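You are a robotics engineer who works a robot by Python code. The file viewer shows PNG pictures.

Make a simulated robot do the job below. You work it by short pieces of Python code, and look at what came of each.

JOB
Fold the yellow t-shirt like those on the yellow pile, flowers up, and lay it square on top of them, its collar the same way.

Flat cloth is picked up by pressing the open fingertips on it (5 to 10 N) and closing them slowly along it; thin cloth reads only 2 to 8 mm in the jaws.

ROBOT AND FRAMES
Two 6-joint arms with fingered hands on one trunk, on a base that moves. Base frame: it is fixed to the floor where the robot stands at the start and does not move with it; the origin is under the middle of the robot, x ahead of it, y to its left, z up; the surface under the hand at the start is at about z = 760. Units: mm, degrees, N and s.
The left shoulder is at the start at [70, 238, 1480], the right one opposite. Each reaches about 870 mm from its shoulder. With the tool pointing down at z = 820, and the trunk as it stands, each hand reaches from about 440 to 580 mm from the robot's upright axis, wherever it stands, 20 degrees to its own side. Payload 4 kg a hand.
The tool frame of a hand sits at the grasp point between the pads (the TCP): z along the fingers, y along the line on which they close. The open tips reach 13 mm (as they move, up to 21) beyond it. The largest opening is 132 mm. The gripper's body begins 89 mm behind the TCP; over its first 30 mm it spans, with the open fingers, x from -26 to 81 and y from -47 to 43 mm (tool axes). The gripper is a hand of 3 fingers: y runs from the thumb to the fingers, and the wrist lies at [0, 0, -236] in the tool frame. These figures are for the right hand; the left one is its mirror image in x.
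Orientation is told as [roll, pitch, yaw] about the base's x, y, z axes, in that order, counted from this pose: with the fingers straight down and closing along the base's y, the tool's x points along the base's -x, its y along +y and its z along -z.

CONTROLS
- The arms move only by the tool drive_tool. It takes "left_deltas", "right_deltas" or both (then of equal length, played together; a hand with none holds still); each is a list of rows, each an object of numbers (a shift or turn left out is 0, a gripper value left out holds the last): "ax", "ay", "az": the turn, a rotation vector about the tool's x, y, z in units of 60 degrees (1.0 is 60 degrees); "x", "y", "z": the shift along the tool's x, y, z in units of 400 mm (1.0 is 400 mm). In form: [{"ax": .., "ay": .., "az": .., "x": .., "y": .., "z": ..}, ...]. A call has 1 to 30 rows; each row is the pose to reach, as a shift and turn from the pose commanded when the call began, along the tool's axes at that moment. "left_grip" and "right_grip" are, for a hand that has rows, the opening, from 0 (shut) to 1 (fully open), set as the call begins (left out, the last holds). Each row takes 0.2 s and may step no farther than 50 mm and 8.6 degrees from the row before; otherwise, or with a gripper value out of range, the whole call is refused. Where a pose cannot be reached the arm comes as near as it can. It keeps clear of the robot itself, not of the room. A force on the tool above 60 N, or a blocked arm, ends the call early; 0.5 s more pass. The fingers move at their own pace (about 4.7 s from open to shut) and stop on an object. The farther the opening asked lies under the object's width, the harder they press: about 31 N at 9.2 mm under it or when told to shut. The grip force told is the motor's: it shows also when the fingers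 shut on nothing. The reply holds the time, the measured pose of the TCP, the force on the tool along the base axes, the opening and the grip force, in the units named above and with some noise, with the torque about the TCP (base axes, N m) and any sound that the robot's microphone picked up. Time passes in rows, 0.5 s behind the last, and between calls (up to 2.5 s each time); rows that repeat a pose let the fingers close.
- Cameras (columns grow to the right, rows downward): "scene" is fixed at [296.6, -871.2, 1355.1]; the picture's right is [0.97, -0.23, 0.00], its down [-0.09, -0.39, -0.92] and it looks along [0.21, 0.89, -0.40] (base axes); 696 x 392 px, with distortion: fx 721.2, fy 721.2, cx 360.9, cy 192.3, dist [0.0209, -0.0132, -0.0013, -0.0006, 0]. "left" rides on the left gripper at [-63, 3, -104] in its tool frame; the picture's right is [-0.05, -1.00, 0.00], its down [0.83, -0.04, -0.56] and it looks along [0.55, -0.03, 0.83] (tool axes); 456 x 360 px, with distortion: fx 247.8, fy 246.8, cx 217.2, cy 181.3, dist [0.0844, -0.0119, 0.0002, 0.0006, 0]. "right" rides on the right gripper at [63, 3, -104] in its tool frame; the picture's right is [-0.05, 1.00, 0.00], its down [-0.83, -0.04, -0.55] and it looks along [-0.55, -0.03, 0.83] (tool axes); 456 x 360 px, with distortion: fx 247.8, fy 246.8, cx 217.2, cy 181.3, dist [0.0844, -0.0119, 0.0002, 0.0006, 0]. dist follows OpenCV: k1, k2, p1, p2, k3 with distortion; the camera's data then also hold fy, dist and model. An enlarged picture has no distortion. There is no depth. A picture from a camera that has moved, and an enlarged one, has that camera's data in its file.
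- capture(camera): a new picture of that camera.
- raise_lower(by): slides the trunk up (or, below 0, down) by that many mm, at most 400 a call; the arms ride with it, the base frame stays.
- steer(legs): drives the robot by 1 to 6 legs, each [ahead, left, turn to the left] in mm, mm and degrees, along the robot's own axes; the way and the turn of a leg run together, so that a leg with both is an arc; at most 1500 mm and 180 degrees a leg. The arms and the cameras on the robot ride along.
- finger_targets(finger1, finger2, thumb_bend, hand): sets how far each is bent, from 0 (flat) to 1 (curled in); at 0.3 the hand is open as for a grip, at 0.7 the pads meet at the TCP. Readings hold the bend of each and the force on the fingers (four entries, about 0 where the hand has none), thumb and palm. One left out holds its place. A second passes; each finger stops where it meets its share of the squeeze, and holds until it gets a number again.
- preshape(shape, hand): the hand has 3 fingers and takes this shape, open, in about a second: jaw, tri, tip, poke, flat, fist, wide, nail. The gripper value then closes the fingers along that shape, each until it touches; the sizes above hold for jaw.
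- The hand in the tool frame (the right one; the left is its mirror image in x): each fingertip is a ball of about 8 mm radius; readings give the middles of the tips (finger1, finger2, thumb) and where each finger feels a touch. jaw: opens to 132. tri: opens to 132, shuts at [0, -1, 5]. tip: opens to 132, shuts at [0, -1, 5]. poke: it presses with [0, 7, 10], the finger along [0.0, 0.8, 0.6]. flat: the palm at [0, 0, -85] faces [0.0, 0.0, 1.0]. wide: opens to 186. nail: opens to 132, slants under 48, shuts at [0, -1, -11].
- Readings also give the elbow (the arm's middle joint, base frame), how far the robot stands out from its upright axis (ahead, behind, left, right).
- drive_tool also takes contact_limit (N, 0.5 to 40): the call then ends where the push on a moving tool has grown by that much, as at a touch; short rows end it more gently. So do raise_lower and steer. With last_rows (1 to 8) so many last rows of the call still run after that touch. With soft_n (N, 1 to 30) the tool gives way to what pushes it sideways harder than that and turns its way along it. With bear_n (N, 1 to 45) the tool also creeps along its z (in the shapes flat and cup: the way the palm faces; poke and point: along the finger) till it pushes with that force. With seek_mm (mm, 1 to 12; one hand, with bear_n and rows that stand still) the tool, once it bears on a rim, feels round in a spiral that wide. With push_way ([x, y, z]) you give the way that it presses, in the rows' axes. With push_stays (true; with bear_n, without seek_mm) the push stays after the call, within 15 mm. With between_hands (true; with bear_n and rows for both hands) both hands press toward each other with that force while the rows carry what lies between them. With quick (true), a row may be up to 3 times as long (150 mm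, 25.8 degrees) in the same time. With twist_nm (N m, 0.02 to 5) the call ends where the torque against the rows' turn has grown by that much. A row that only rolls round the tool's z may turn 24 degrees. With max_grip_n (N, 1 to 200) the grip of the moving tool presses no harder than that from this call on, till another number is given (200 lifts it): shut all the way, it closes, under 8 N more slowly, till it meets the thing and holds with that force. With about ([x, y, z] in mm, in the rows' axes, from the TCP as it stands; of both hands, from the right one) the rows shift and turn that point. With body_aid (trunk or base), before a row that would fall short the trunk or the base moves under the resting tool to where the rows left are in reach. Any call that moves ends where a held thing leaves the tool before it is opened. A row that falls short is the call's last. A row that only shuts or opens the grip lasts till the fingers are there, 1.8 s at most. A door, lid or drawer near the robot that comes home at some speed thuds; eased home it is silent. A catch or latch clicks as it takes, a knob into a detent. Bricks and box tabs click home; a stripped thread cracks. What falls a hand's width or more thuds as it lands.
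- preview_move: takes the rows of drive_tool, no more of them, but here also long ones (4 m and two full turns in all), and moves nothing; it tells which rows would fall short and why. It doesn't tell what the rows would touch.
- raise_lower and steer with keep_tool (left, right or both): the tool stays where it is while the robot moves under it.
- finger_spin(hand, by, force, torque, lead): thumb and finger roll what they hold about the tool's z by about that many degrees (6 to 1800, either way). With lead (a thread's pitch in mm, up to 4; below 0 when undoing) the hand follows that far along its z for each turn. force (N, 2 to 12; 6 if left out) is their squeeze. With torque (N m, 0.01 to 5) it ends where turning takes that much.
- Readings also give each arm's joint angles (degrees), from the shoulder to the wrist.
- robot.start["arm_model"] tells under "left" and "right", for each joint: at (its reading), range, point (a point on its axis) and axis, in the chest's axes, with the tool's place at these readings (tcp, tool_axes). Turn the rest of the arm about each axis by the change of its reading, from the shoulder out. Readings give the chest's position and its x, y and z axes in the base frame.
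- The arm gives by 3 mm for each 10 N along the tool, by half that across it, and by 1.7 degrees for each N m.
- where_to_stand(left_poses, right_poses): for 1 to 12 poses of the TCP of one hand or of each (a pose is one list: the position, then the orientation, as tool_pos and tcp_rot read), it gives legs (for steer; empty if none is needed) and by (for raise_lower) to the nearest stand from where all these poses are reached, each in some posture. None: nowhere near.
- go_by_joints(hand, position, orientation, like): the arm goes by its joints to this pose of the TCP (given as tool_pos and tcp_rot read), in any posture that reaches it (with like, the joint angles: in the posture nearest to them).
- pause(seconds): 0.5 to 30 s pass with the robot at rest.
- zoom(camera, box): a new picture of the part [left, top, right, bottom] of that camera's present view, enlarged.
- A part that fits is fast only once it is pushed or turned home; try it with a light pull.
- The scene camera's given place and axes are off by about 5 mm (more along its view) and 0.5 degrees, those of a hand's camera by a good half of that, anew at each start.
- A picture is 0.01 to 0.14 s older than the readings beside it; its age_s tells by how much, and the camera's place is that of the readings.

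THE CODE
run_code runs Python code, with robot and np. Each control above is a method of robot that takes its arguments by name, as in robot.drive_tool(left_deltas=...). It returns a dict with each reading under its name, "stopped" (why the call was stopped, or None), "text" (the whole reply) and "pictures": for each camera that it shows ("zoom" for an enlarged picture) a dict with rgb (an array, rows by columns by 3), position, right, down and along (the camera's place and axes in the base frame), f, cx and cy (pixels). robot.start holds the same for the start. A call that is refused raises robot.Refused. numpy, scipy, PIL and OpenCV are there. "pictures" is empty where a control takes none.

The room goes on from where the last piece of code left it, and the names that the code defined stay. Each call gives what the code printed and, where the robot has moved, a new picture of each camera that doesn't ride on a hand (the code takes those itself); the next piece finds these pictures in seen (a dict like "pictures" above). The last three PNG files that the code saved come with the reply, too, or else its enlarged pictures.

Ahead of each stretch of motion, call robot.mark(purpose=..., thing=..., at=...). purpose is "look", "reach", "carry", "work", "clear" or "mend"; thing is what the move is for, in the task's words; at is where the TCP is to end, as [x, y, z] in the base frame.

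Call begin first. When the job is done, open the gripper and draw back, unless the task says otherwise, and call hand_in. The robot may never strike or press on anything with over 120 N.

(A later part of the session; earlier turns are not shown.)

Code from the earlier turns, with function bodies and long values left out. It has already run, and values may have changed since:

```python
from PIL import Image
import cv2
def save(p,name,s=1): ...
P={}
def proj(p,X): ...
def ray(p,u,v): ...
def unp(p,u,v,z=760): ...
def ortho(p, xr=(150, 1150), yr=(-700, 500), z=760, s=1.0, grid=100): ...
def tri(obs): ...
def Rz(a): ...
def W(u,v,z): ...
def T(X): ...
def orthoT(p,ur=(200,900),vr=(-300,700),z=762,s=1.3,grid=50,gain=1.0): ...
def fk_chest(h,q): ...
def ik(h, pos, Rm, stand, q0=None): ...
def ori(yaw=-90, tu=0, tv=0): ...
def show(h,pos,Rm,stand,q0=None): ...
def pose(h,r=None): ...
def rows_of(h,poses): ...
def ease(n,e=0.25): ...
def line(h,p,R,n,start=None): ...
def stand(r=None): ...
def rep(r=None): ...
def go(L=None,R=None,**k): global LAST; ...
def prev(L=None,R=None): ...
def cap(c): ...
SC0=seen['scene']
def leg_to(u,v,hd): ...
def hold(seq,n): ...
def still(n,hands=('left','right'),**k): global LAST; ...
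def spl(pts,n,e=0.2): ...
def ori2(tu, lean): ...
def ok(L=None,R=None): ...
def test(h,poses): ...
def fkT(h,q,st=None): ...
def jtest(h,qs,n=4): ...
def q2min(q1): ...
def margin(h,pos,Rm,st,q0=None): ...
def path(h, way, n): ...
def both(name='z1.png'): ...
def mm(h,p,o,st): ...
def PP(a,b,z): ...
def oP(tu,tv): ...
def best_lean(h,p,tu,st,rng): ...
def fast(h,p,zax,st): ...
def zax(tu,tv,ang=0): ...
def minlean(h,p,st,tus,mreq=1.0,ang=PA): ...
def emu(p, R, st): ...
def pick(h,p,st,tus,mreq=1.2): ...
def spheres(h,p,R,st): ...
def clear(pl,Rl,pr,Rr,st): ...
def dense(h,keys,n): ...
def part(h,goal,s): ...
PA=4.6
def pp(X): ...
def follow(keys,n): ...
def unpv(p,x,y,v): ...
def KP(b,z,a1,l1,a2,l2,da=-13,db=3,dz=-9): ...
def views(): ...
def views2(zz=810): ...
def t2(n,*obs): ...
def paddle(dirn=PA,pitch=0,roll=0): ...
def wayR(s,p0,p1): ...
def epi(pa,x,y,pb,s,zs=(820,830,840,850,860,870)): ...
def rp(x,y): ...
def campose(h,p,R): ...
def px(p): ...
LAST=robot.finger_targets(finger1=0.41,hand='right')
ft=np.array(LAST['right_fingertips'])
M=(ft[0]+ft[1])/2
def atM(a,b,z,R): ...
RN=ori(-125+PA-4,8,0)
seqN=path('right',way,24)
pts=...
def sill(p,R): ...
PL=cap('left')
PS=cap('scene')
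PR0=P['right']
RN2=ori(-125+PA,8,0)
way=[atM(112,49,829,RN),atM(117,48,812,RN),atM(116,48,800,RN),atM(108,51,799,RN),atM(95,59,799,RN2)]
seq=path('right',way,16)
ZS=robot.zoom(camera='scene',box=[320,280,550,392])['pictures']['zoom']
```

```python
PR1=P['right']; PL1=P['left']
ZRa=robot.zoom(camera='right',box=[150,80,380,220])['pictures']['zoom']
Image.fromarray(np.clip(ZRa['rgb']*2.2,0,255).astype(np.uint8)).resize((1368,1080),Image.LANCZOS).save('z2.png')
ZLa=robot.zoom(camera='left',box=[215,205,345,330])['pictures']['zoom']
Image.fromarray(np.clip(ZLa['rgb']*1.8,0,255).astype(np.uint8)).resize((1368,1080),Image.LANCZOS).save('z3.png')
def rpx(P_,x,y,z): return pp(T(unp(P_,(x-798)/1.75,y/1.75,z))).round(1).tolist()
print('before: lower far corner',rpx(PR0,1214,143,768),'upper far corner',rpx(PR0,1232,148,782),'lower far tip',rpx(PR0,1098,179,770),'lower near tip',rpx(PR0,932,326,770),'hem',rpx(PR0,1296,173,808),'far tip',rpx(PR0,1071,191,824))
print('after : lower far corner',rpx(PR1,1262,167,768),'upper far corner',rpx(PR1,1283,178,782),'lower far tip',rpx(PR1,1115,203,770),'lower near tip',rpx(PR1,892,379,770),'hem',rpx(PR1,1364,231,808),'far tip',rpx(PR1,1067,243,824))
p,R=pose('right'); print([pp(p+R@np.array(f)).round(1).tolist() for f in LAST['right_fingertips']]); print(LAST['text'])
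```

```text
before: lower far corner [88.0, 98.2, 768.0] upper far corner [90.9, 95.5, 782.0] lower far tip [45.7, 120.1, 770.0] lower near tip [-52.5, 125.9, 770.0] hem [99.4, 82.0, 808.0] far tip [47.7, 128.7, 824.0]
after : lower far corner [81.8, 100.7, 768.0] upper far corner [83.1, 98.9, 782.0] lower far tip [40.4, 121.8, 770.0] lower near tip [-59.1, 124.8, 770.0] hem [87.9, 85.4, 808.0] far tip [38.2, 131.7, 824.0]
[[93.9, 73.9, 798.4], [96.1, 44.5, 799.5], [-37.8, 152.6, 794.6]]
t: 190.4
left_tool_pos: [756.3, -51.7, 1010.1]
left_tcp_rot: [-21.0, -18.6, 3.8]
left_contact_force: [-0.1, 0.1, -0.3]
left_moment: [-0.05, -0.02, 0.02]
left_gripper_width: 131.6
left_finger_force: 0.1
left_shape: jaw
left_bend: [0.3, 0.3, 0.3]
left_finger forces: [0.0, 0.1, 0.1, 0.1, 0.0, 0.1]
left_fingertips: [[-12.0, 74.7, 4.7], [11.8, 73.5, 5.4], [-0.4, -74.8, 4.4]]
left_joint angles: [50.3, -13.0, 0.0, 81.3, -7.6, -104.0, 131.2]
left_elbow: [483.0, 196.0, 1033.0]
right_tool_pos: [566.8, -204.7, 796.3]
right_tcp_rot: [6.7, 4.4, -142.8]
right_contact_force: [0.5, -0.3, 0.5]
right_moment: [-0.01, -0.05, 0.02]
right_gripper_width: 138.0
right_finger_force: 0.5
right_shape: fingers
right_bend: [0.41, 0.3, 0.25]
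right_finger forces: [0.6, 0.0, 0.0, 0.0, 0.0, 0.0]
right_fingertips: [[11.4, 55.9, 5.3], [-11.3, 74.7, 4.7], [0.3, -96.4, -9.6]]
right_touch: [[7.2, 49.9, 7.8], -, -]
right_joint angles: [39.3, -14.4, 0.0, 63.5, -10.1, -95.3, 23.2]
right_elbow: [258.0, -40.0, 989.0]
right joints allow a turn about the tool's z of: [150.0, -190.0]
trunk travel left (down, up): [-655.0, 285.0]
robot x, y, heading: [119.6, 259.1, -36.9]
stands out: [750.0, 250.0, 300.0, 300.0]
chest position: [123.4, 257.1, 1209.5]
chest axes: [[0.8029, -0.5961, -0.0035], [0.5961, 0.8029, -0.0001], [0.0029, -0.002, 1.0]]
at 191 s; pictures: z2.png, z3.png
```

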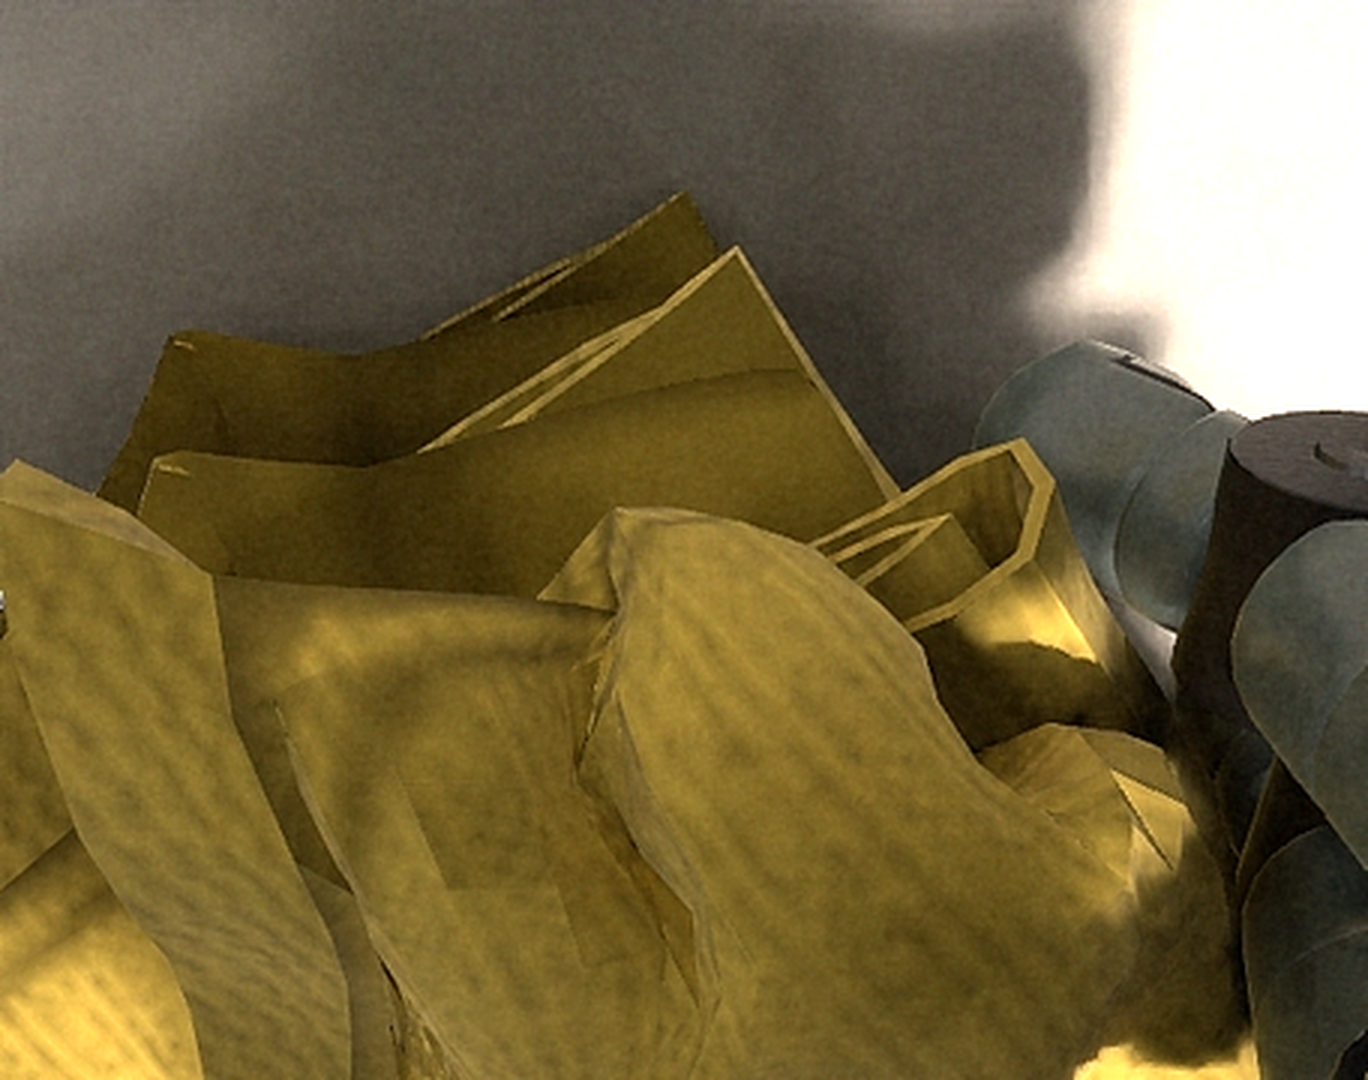

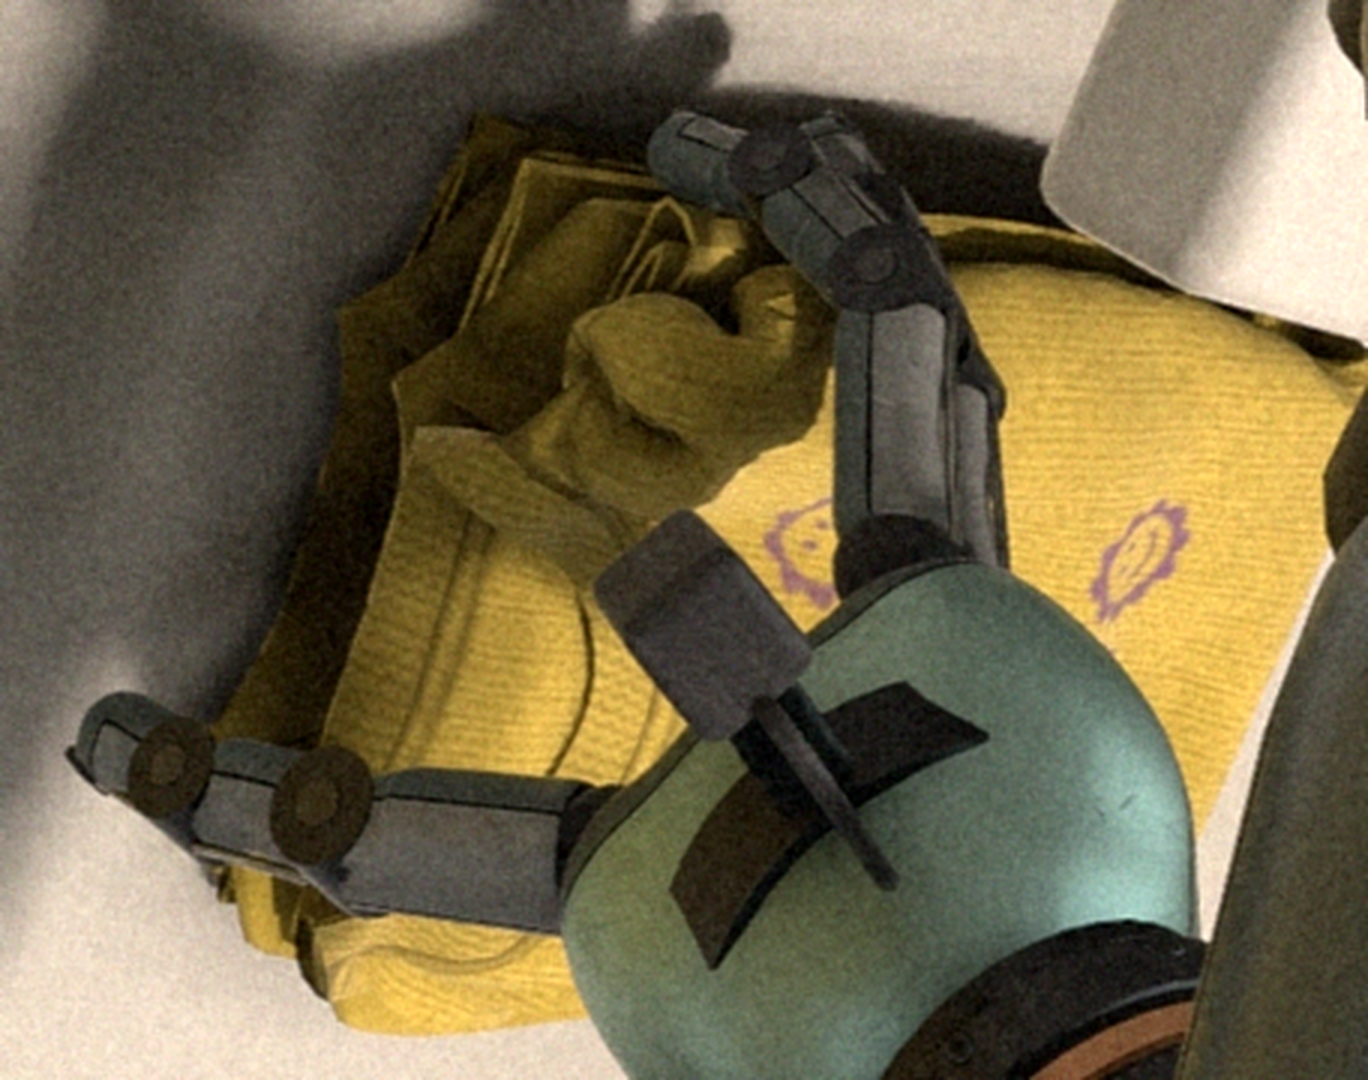

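```python
RN3=ori(-125+PA+2,8,0)
way=[atM(96,59,805,RN2),atM(93,61,806.5,RN2),atM(84,66,806.5,RN3)]
robot.mark(purpose='work',thing='yellow t-shirt',at=W(*way[-1][0]).tolist())
seq=path('right',way,8)
if ok(R=seq): go(R=seq,contact_limit=5)
print(LAST['right_finger forces'],LAST.get('right_touch'))
both()
ZS=robot.zoom(camera='scene',box=[320,280,550,392])['pictures']['zoom']; save(ZS,'z3.png',2)
ZRb=robot.zoom(camera='right',box=[150,80,380,220])['pictures']['zoom']
Image.fromarray(np.clip(ZRb['rgb']*2.2,0,255).astype(np.uint8)).resize((1368,1080),Image.LANCZOS).save('z2.png')
```

```text
preview ok
t 192.9 stopped None stand [  11.3  285.1  -14.4 1209.5]
  l [ 718.5  241.7 1010.1] z-axis [ 0.43 -0.19 -0.88] y-axis [-0.31  0.89 -0.34] F [-0.1 -0.  -0.3] w 131.6 g 0.0 q [50, -13, 0, 81, -8, -104, 131]
  r [592.   30.9 803.2] z-axis [ 0.14 -0.   -0.99] y-axis [ 0.87 -0.48  0.12] F [ 0.5  0.1 -0.1] w 137.4 g 0.3 q [37, -16, 0, 68, -12, -98, 21]
[0.4, 0.0, 0.0, 0.0, 0.1, 0.1] [[8.3, 49.7, 9.0], None, None]
at 193 s; pictures: scene, z1.png, z3.png, z2.png
```

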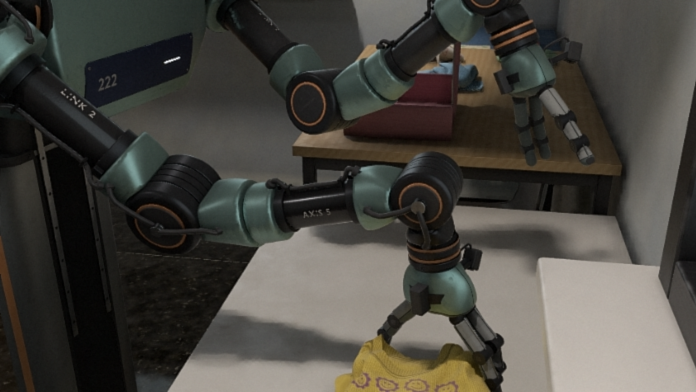

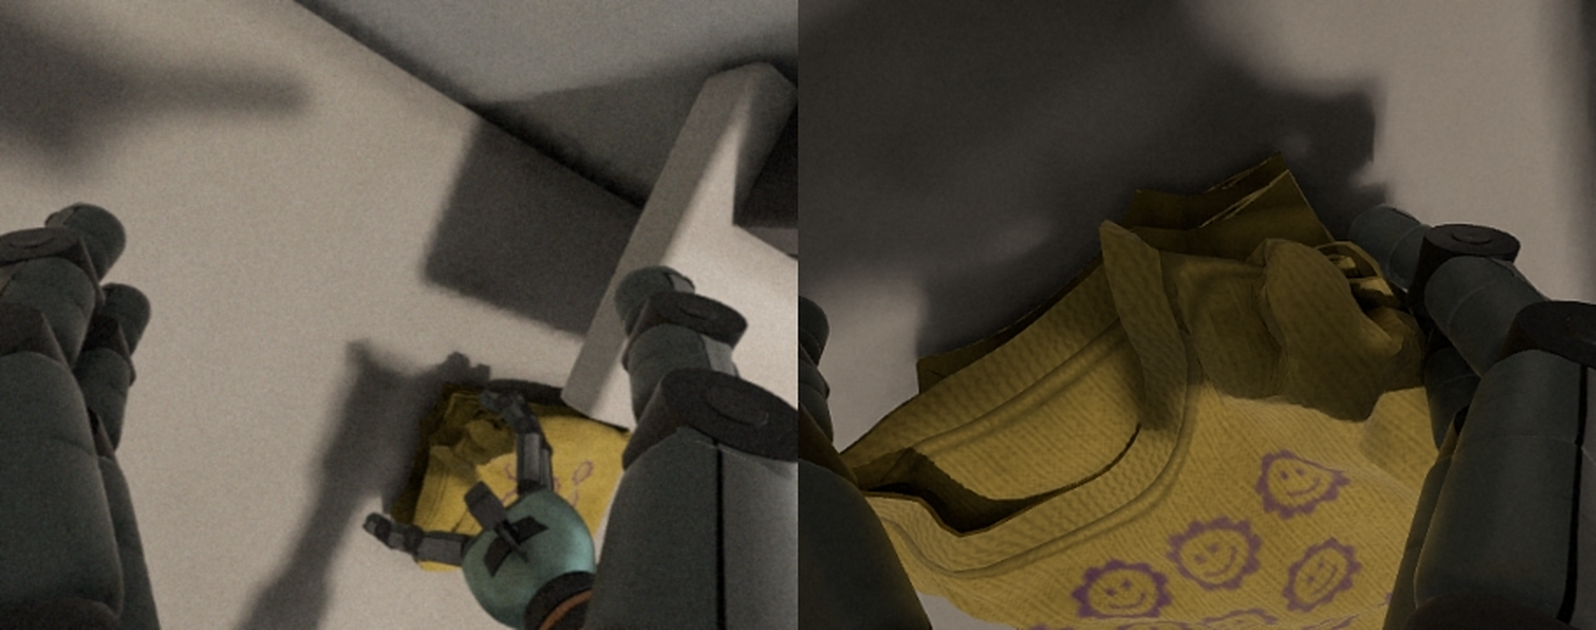

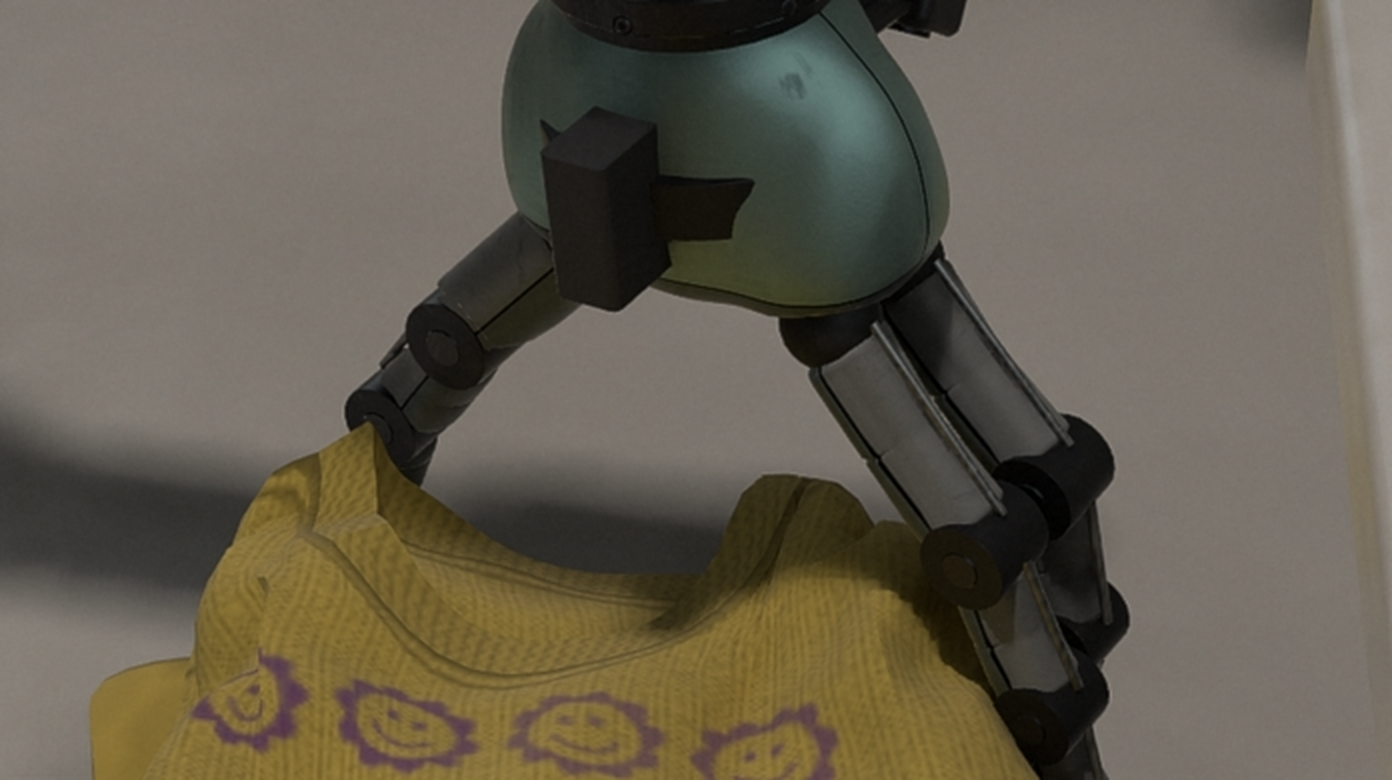

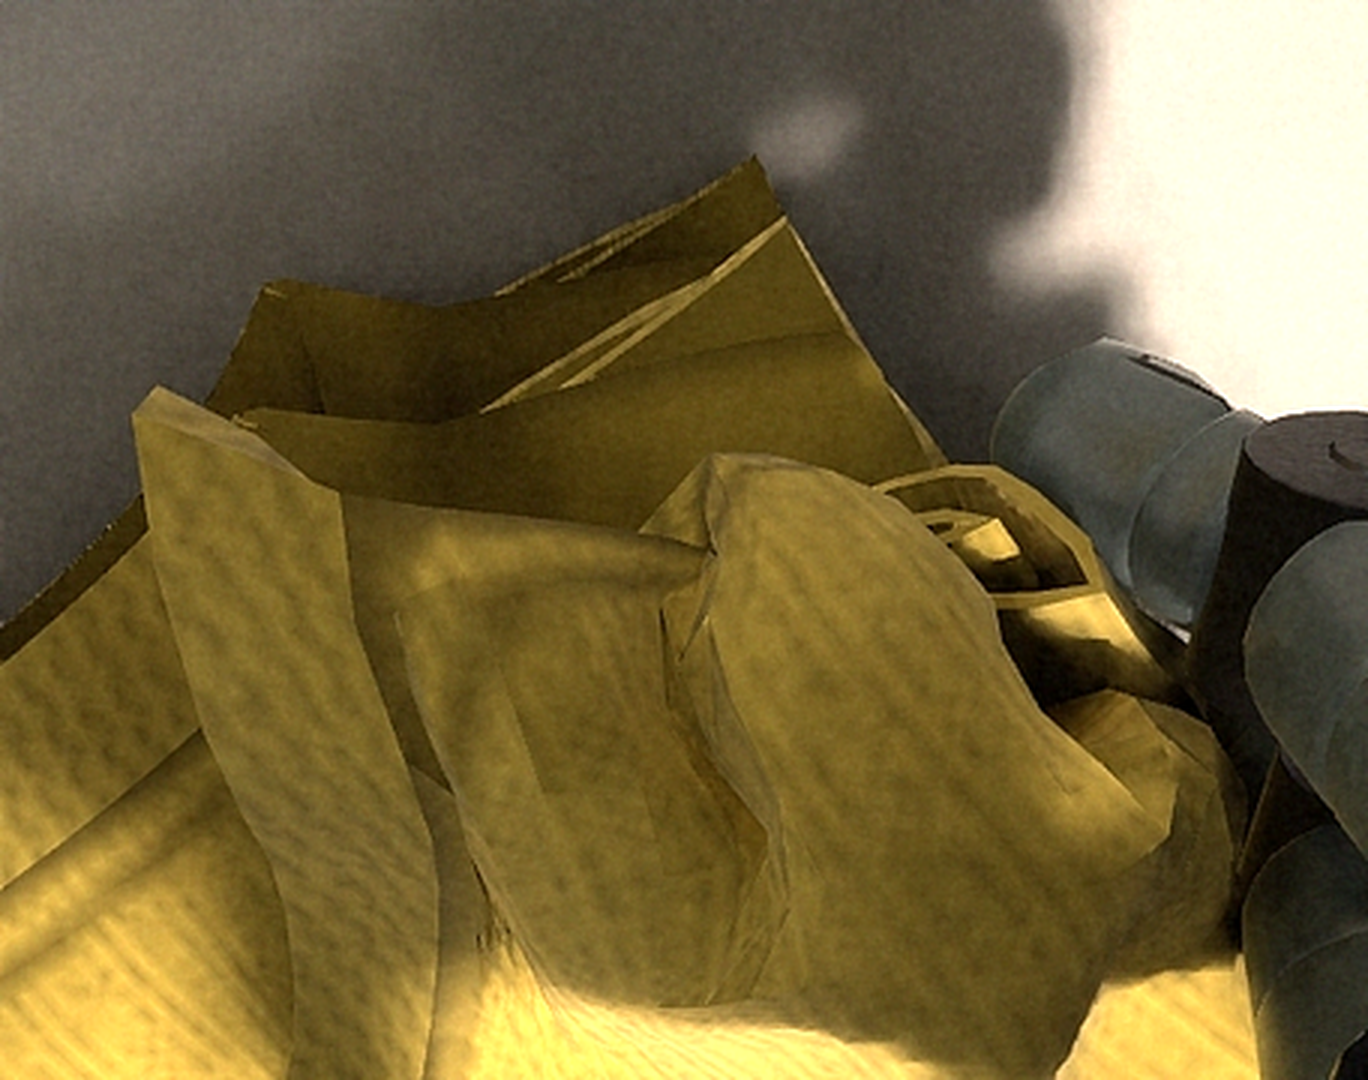

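```python
fin=(np.array([490,-50,1015.]),ori(-160,33,0))
robot.mark(purpose='clear',thing='yellow t-shirt',at=W(*fin[0]).tolist())
seq=path('right',[atM(96,60,808,RN3),atM(103,56,822,RN2),atM(99,54,846,RN2),atM(86,50,872,ori(-125+PA-2,11,0))],9)
print([sill(p,R) for p,R in seq])
if ok(R=seq):
    go(R=seq)
    seq=path('right',[atM(58,25,935,ori(-138,22,0)),fin],13)
    print([sill(p,R) for p,R in seq])
    c=campose('right',*fin); print([proj(c,W(*PP(a,b,820))).round().tolist() for a,b in ((-95,-115),(95,-115),(95,125),(-95,125))])
    if ok(R=seq): go(R=seq,right_grip=1.0)
print(LAST['right_shape'],LAST['right_fingertips'])
both()
ZS=robot.zoom(camera='scene',box=[320,280,550,392])['pictures']['zoom']; save(ZS,'z3.png',2)
```

```text
[(45, 12), (39, 12), (30, 12), (28, 12), (24, 5), (21, 5), (24, 5), (24, 3), (23, 3)]
preview ok
t 195.2 stopped None stand [  11.3  285.1  -14.4 1209.5]
  l [ 718.5  241.5 1010.1] z-axis [ 0.43 -0.19 -0.88] y-axis [-0.31  0.89 -0.34] F [-0.   0.1 -0.4] w 131.6 g 0.1 q [50, -13, 0, 81, -8, -104, 131]
  r [595.3  20.1 866.7] z-axis [ 0.19  0.   -0.98] y-axis [ 0.83 -0.53  0.16] F [-0.   0.1  0.1] w 138.4 g 0.0 q [39, -15, 0, 76, -11, -105, 23]
[(22, 3), (24, 3), (32, 3), (43, 3), (53, 0), (63, 0), (78, 0), (96, 0), (115, 0), (136, 0), (154, 0), (166, 0), (172, 0)]
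[[295.0, 205.0], [319.0, 67.0], [137.0, 18.0], [110.0, 174.0]]
right hand would fall short: row 4, 5, 9, 10, 11, 12, 13 (row 4: the arm would meet the robot's body; short by 18.0 mm and 6.0 degrees; the last pose is in reach with the trunk moved by 50.0 mm; with body_aid the robot looks for a place from which the rows are in reach)
right fingertips at the last pose, as now bent (base frame): [[441.0, -288.0, 1028.0], [418.0, -306.0, 1019.0], [438.0, -137.0, 1004.0]]
fingers [[12.2, 56.2, 5.2], [-11.3, 74.7, 4.7], [0.3, -96.4, -9.6]]
at 195 s; pictures: scene, z1.png, z3.png
```

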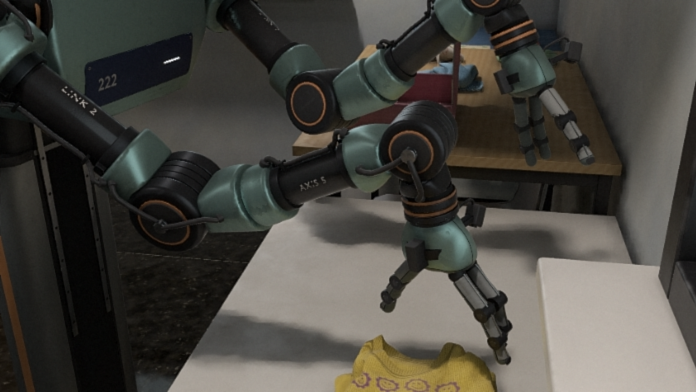

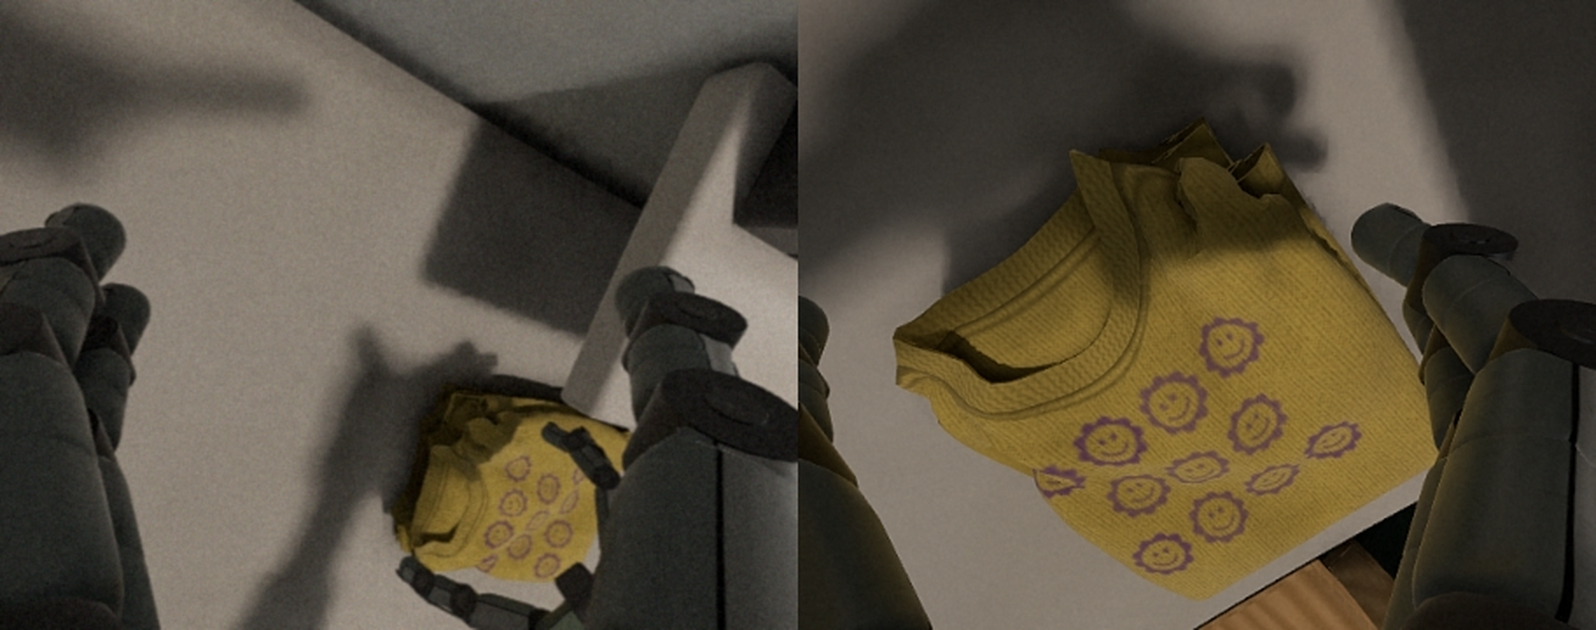

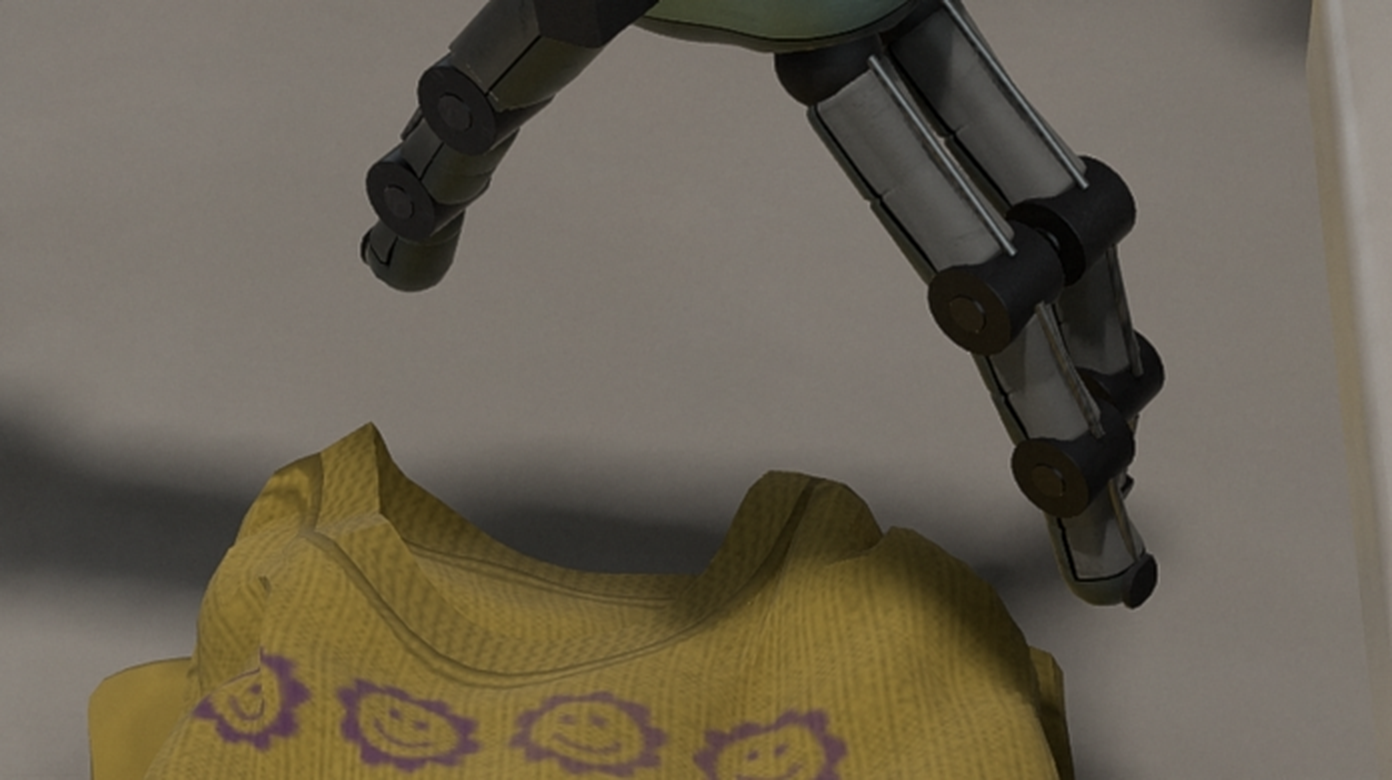

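```python
fin=(np.array([525,-122,1012.]),paddle(-5,56,-85))
robot.mark(purpose='clear',thing='yellow t-shirt',at=W(*fin[0]).tolist())
seq=path('right',[atM(62,20,925,ori(-140,21,0)),fin],14)
print([sill(p,R)[0] for p,R in seq])
if ok(R=seq): go(R=seq,right_grip=1.0)
print(LAST['right_shape'],LAST['right_fingertips'])
both()
ZR=robot.zoom(camera='right',box=[50,40,310,250])['pictures']['zoom']; save(ZR,'z2.png',3)
ZS=robot.zoom(camera='scene',box=[320,280,550,392])['pictures']['zoom']; save(ZS,'z3.png',2)
```

```text
[22, 24, 32, 42, 51, 60, 71, 85, 100, 116, 131, 144, 152, 155]
preview ok
t 198.5 stopped None stand [  11.3  285.1  -14.4 1209.5]
  l [ 718.3  241.  1010.1] z-axis [ 0.43 -0.19 -0.88] y-axis [-0.31  0.89 -0.34] F [-0.1  0.1 -0.3] w 131.6 g 0.0 q [50, -13, 0, 81, -8, -104, 131]
  r [ 523.6 -122.2 1012.7] z-axis [ 0.56 -0.05 -0.83] y-axis [-0.16 -0.99 -0.05] F [-0.2 -0.1  0.1] w 131.6 g 0.1 q [33, 14, 0, 114, 20, -112, 96]
jaw [[12.5, 73.7, 5.5], [-11.3, 74.7, 4.7], [-0.2, -75.2, 4.2]]
at 198 s; pictures: scene, z1.png, z2.png, z3.png
```

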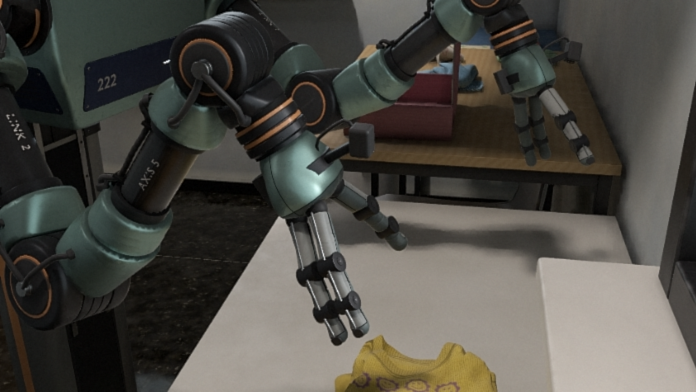

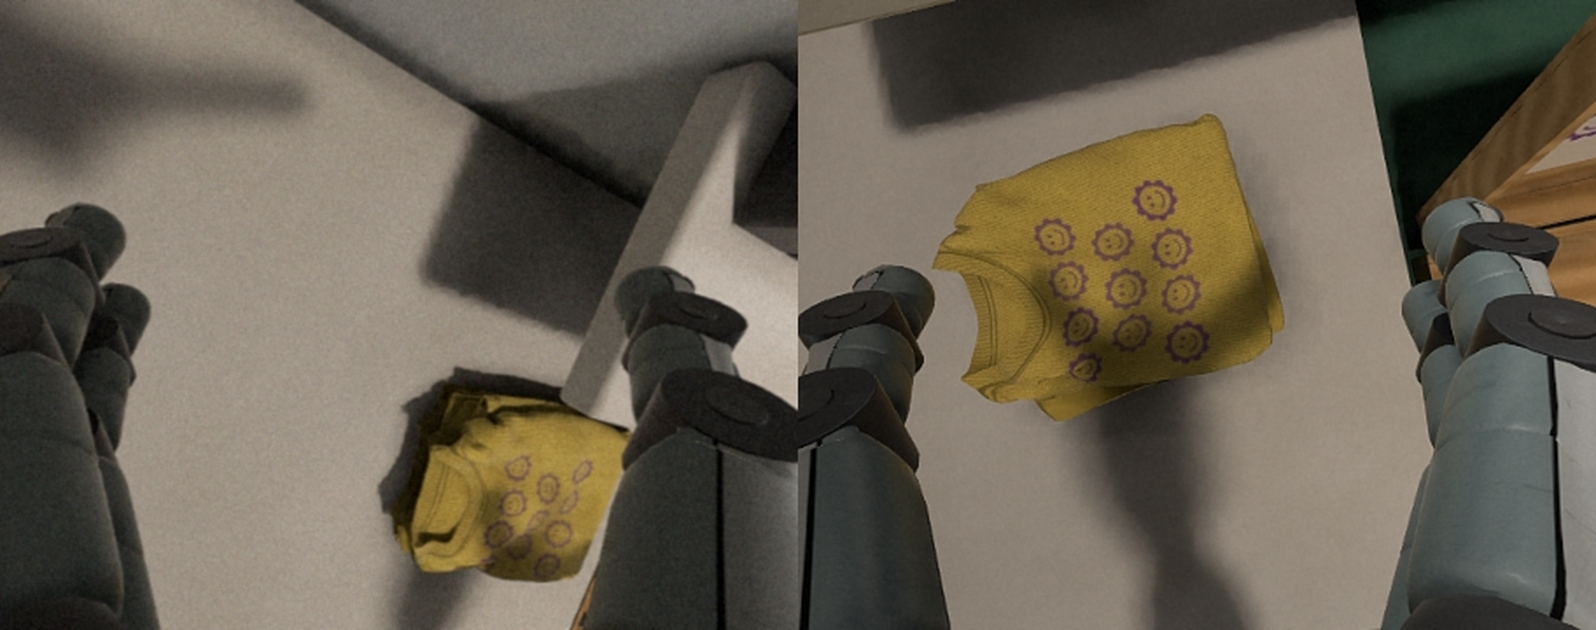

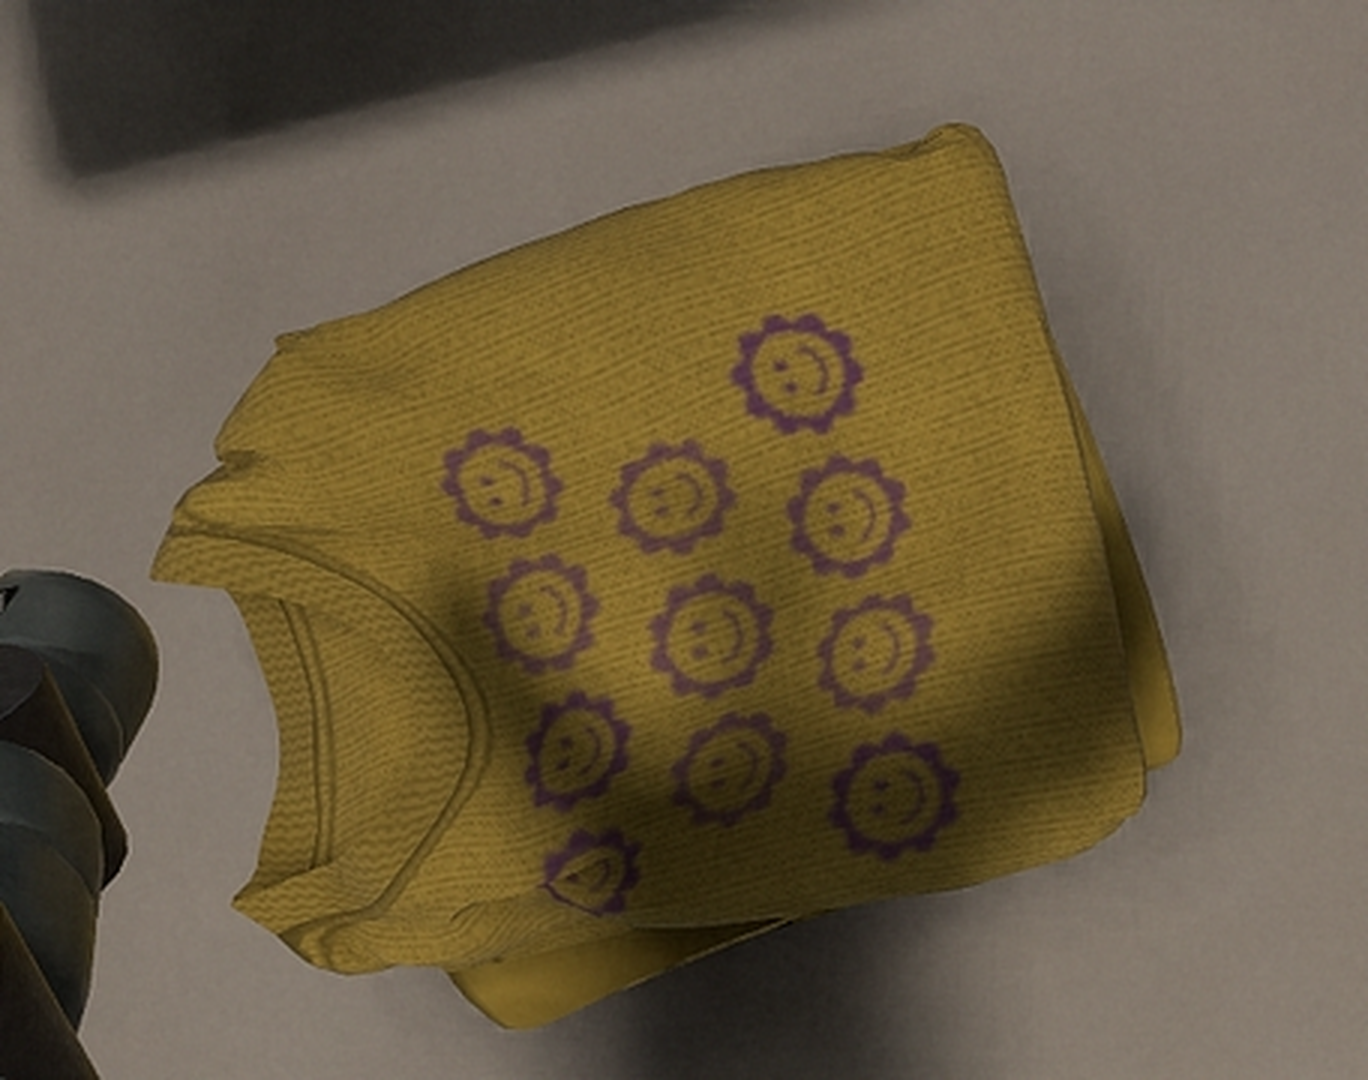

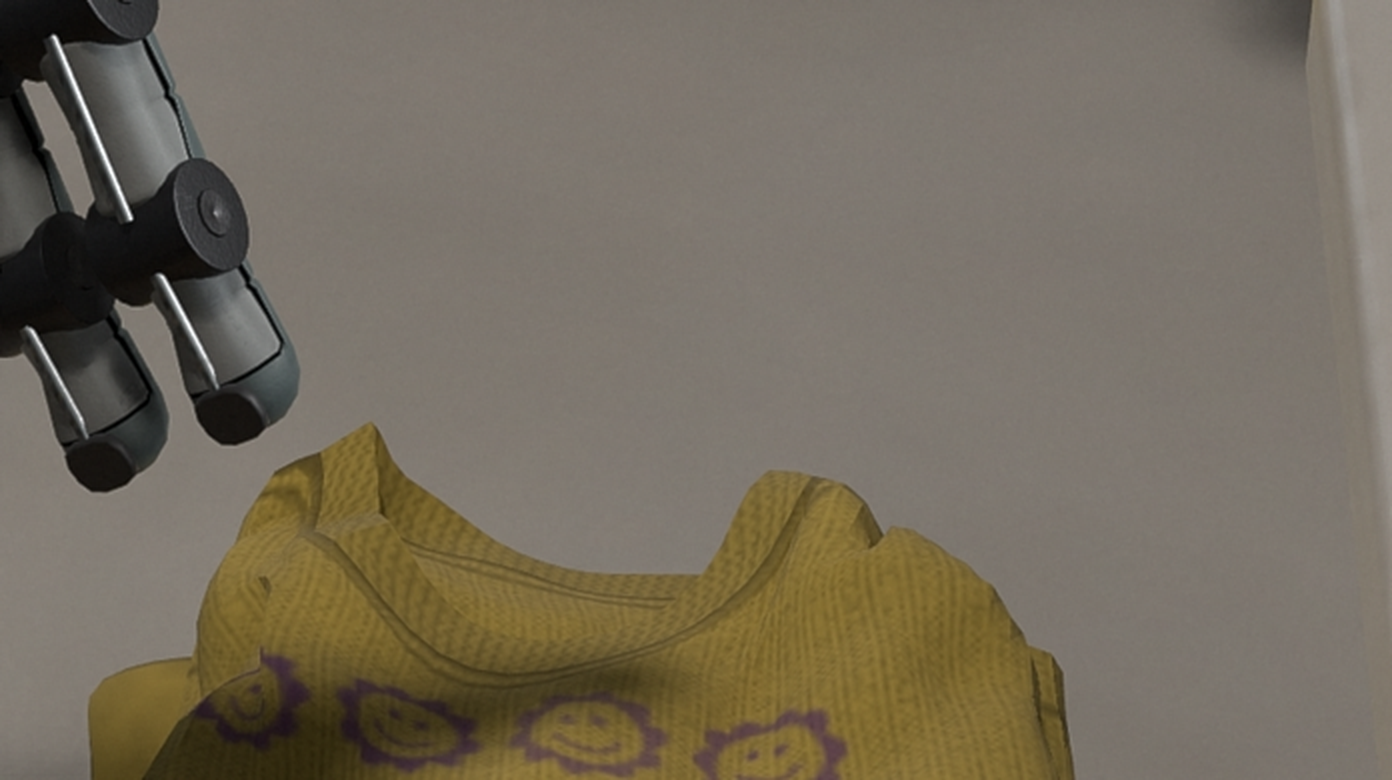

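```python
def q3(x,y,z): return pp(T(unp(ZR,x/3,y/3,z)))[:2]
pile={n:q3(*v) for n,v in dict(ne1=(545,1024,780),ne2=(740,940,780),sh=(505,1027,780),fe1=(1178,715,782),fe2=(1062,375,782),fc=(1175,762,782)).items()}
print({k:v.round(1).tolist() for k,v in pile.items()})
d=pile['ne1']-pile['ne2']; print('pile near edge turn',np.degrees(np.arctan2(-d[0],d[1])))
d=pile['fe2']-pile['fe1']; print('pile fold edge turn',np.degrees(np.arctan2(d[1],d[0])))
pts=[(950,123),(995,150),(1045,320),(1105,560),(1146,790),(1095,848),(950,890),(800,917),(640,928),(450,965),(340,972),(233,903),(150,578),(180,505),(215,445),(280,335),(380,308),(480,258),(640,203),(800,163)]
Q=np.array([q3(x,y,818) for x,y in pts]); print(Q.round().tolist()); print(cv2.minAreaRect(Q.astype(np.float32)))
Qc=Q.astype(np.float32); m=cv2.moments(Qc); print('area centre',m['m10']/m['m00'],m['m01']/m['m00'],'area',m['m00'])
fl=np.array([q3(x,y,829) for x,y in [(502,483),(541,613),(577,750),(592,872),(797,372),(848,517),(876,653),(896,796)]]); print(fl.round().tolist())
for r in (fl[:4],fl[4:]): print('row turn',np.degrees(np.arctan(np.polyfit(r[:,0],r[:,1],1)[0])))
ZL=robot.zoom(camera='left',box=[215,205,365,340])['pictures']['zoom']; Image.fromarray(np.clip(ZL['rgb']*1.5,0,255).astype(np.uint8)).resize((1368,1080),Image.LANCZOS).save('z3.png')
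a=np.hstack([SC0['rgb'],cap('scene')['rgb']]) if SC0['rgb'].shape==P['scene']['rgb'].shape else None
if a is not None: Image.fromarray(a).save('z2.png')
Image.fromarray(np.hstack([robot.start['pictures']['scene']['rgb'],P['scene']['rgb']])).save('z1.png')
```

```text
{'ne1': [-104.6, 82.3], 'ne2': [-97.1, 22.5], 'sh': [-102.3, 93.6], 'fe1': [-71.6, -109.3], 'fe2': [25.2, -106.0], 'fc': [-83.4, -104.9]}
pile near edge turn 7.091136446182527
pile fold edge turn 1.9297259029373155
[[84.0, -93.0], [74.0, -101.0], [31.0, -101.0], [-29.0, -98.0], [-85.0, -91.0], [-95.0, -76.0], [-95.0, -39.0], [-92.0, -2.0], [-83.0, 38.0], [-79.0, 87.0], [-73.0, 115.0], [-48.0, 137.0], [38.0, 135.0], [53.0, 122.0], [65.0, 109.0], [87.0, 84.0], [85.0, 57.0], [89.0, 29.0], [90.0, -14.0], [86.0, -55.0]]
((-0.669219970703125, 18.736984252929688), (235.59031677246094, 183.56900024414062), 87.21941375732422)
area centre -0.7461856363539767 12.412276417166474 area 38969.85220497976
[[30.0, 36.0], [-3.0, 36.0], [-37.0, 37.0], [-66.0, 42.0], [34.0, -40.0], [-3.0, -42.0], [-36.0, -39.0], [-69.0, -34.0]]
row turn -3.0329105712015
row turn -3.5297533078191754
at 198 s; pictures: z3.png, z2.png, z1.png
```

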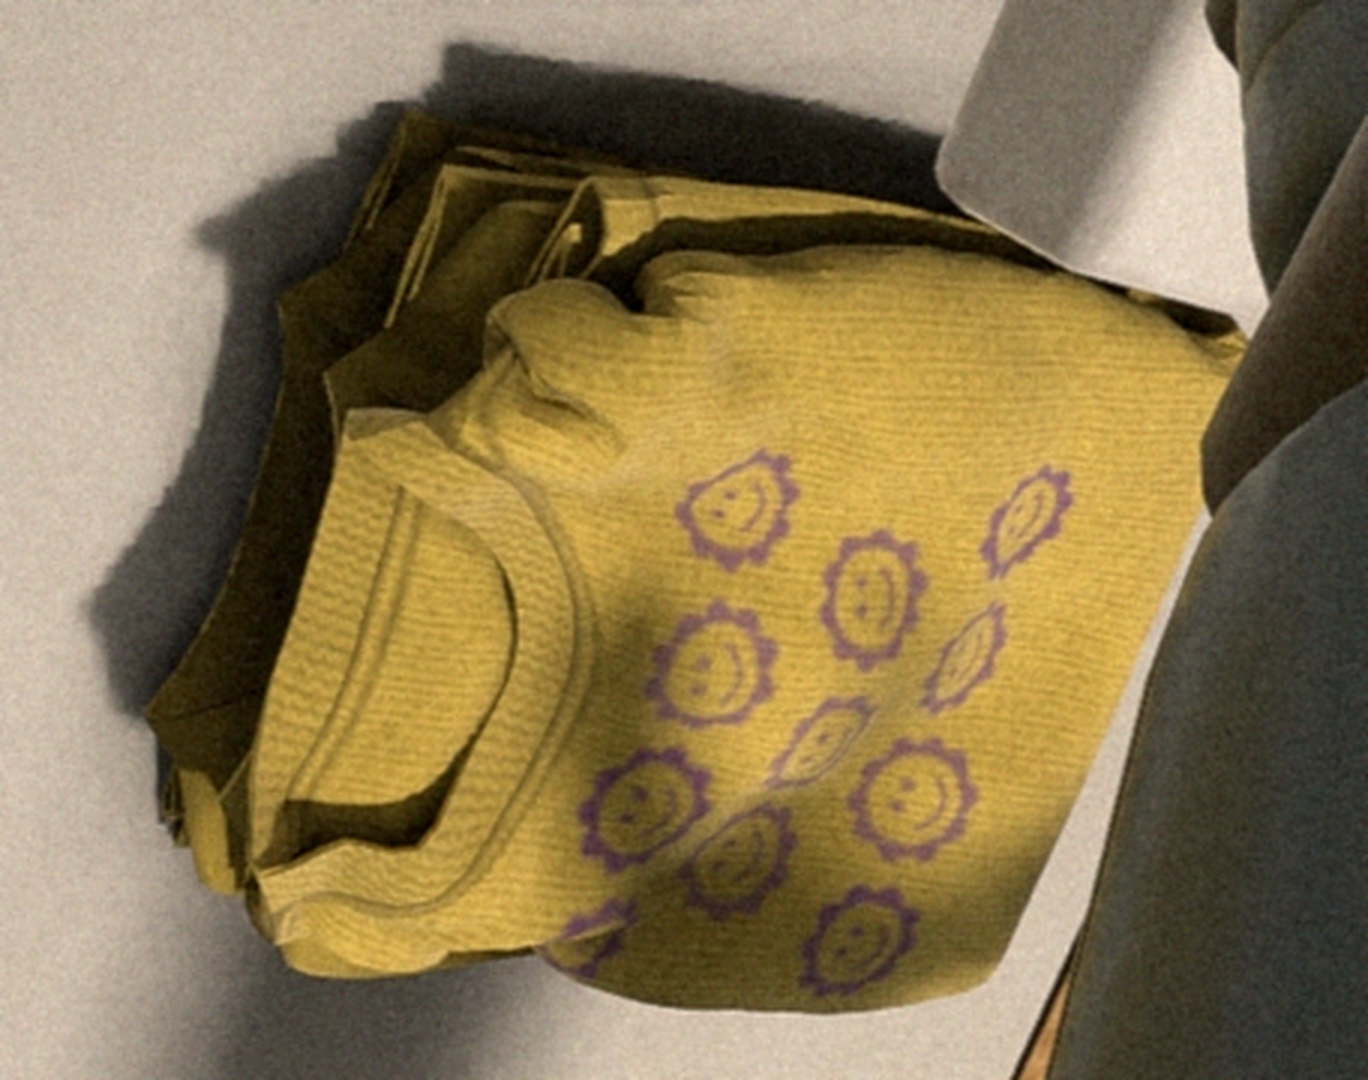

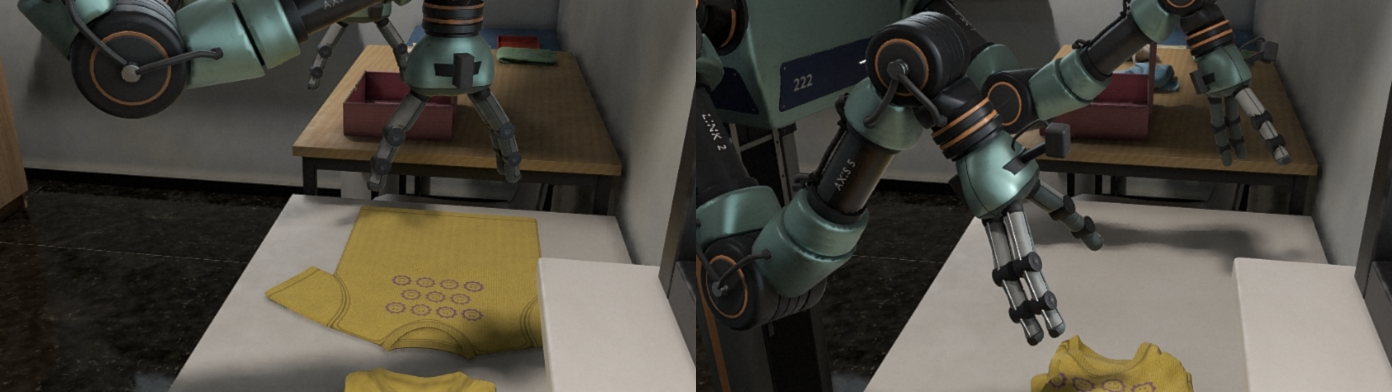

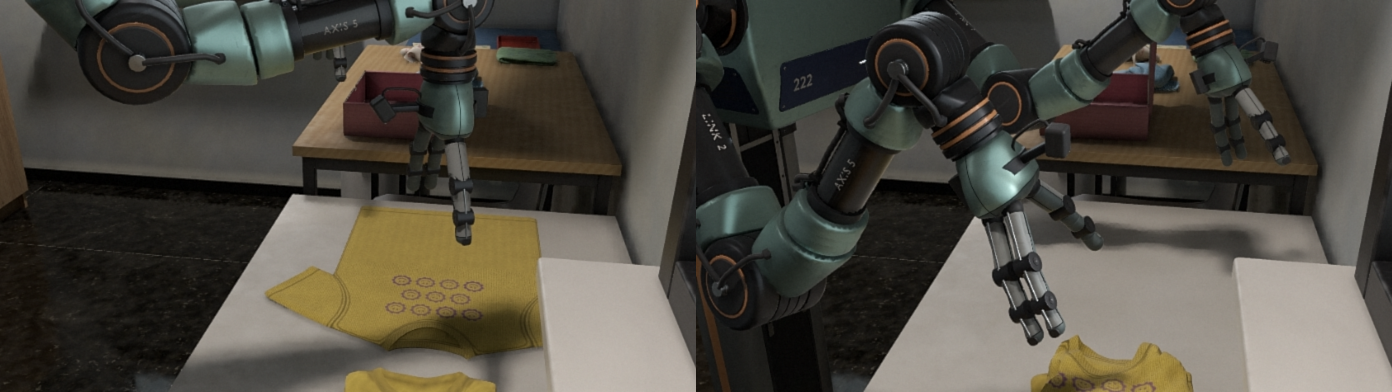

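Request:
hand_in()

```text
Handed in.
```

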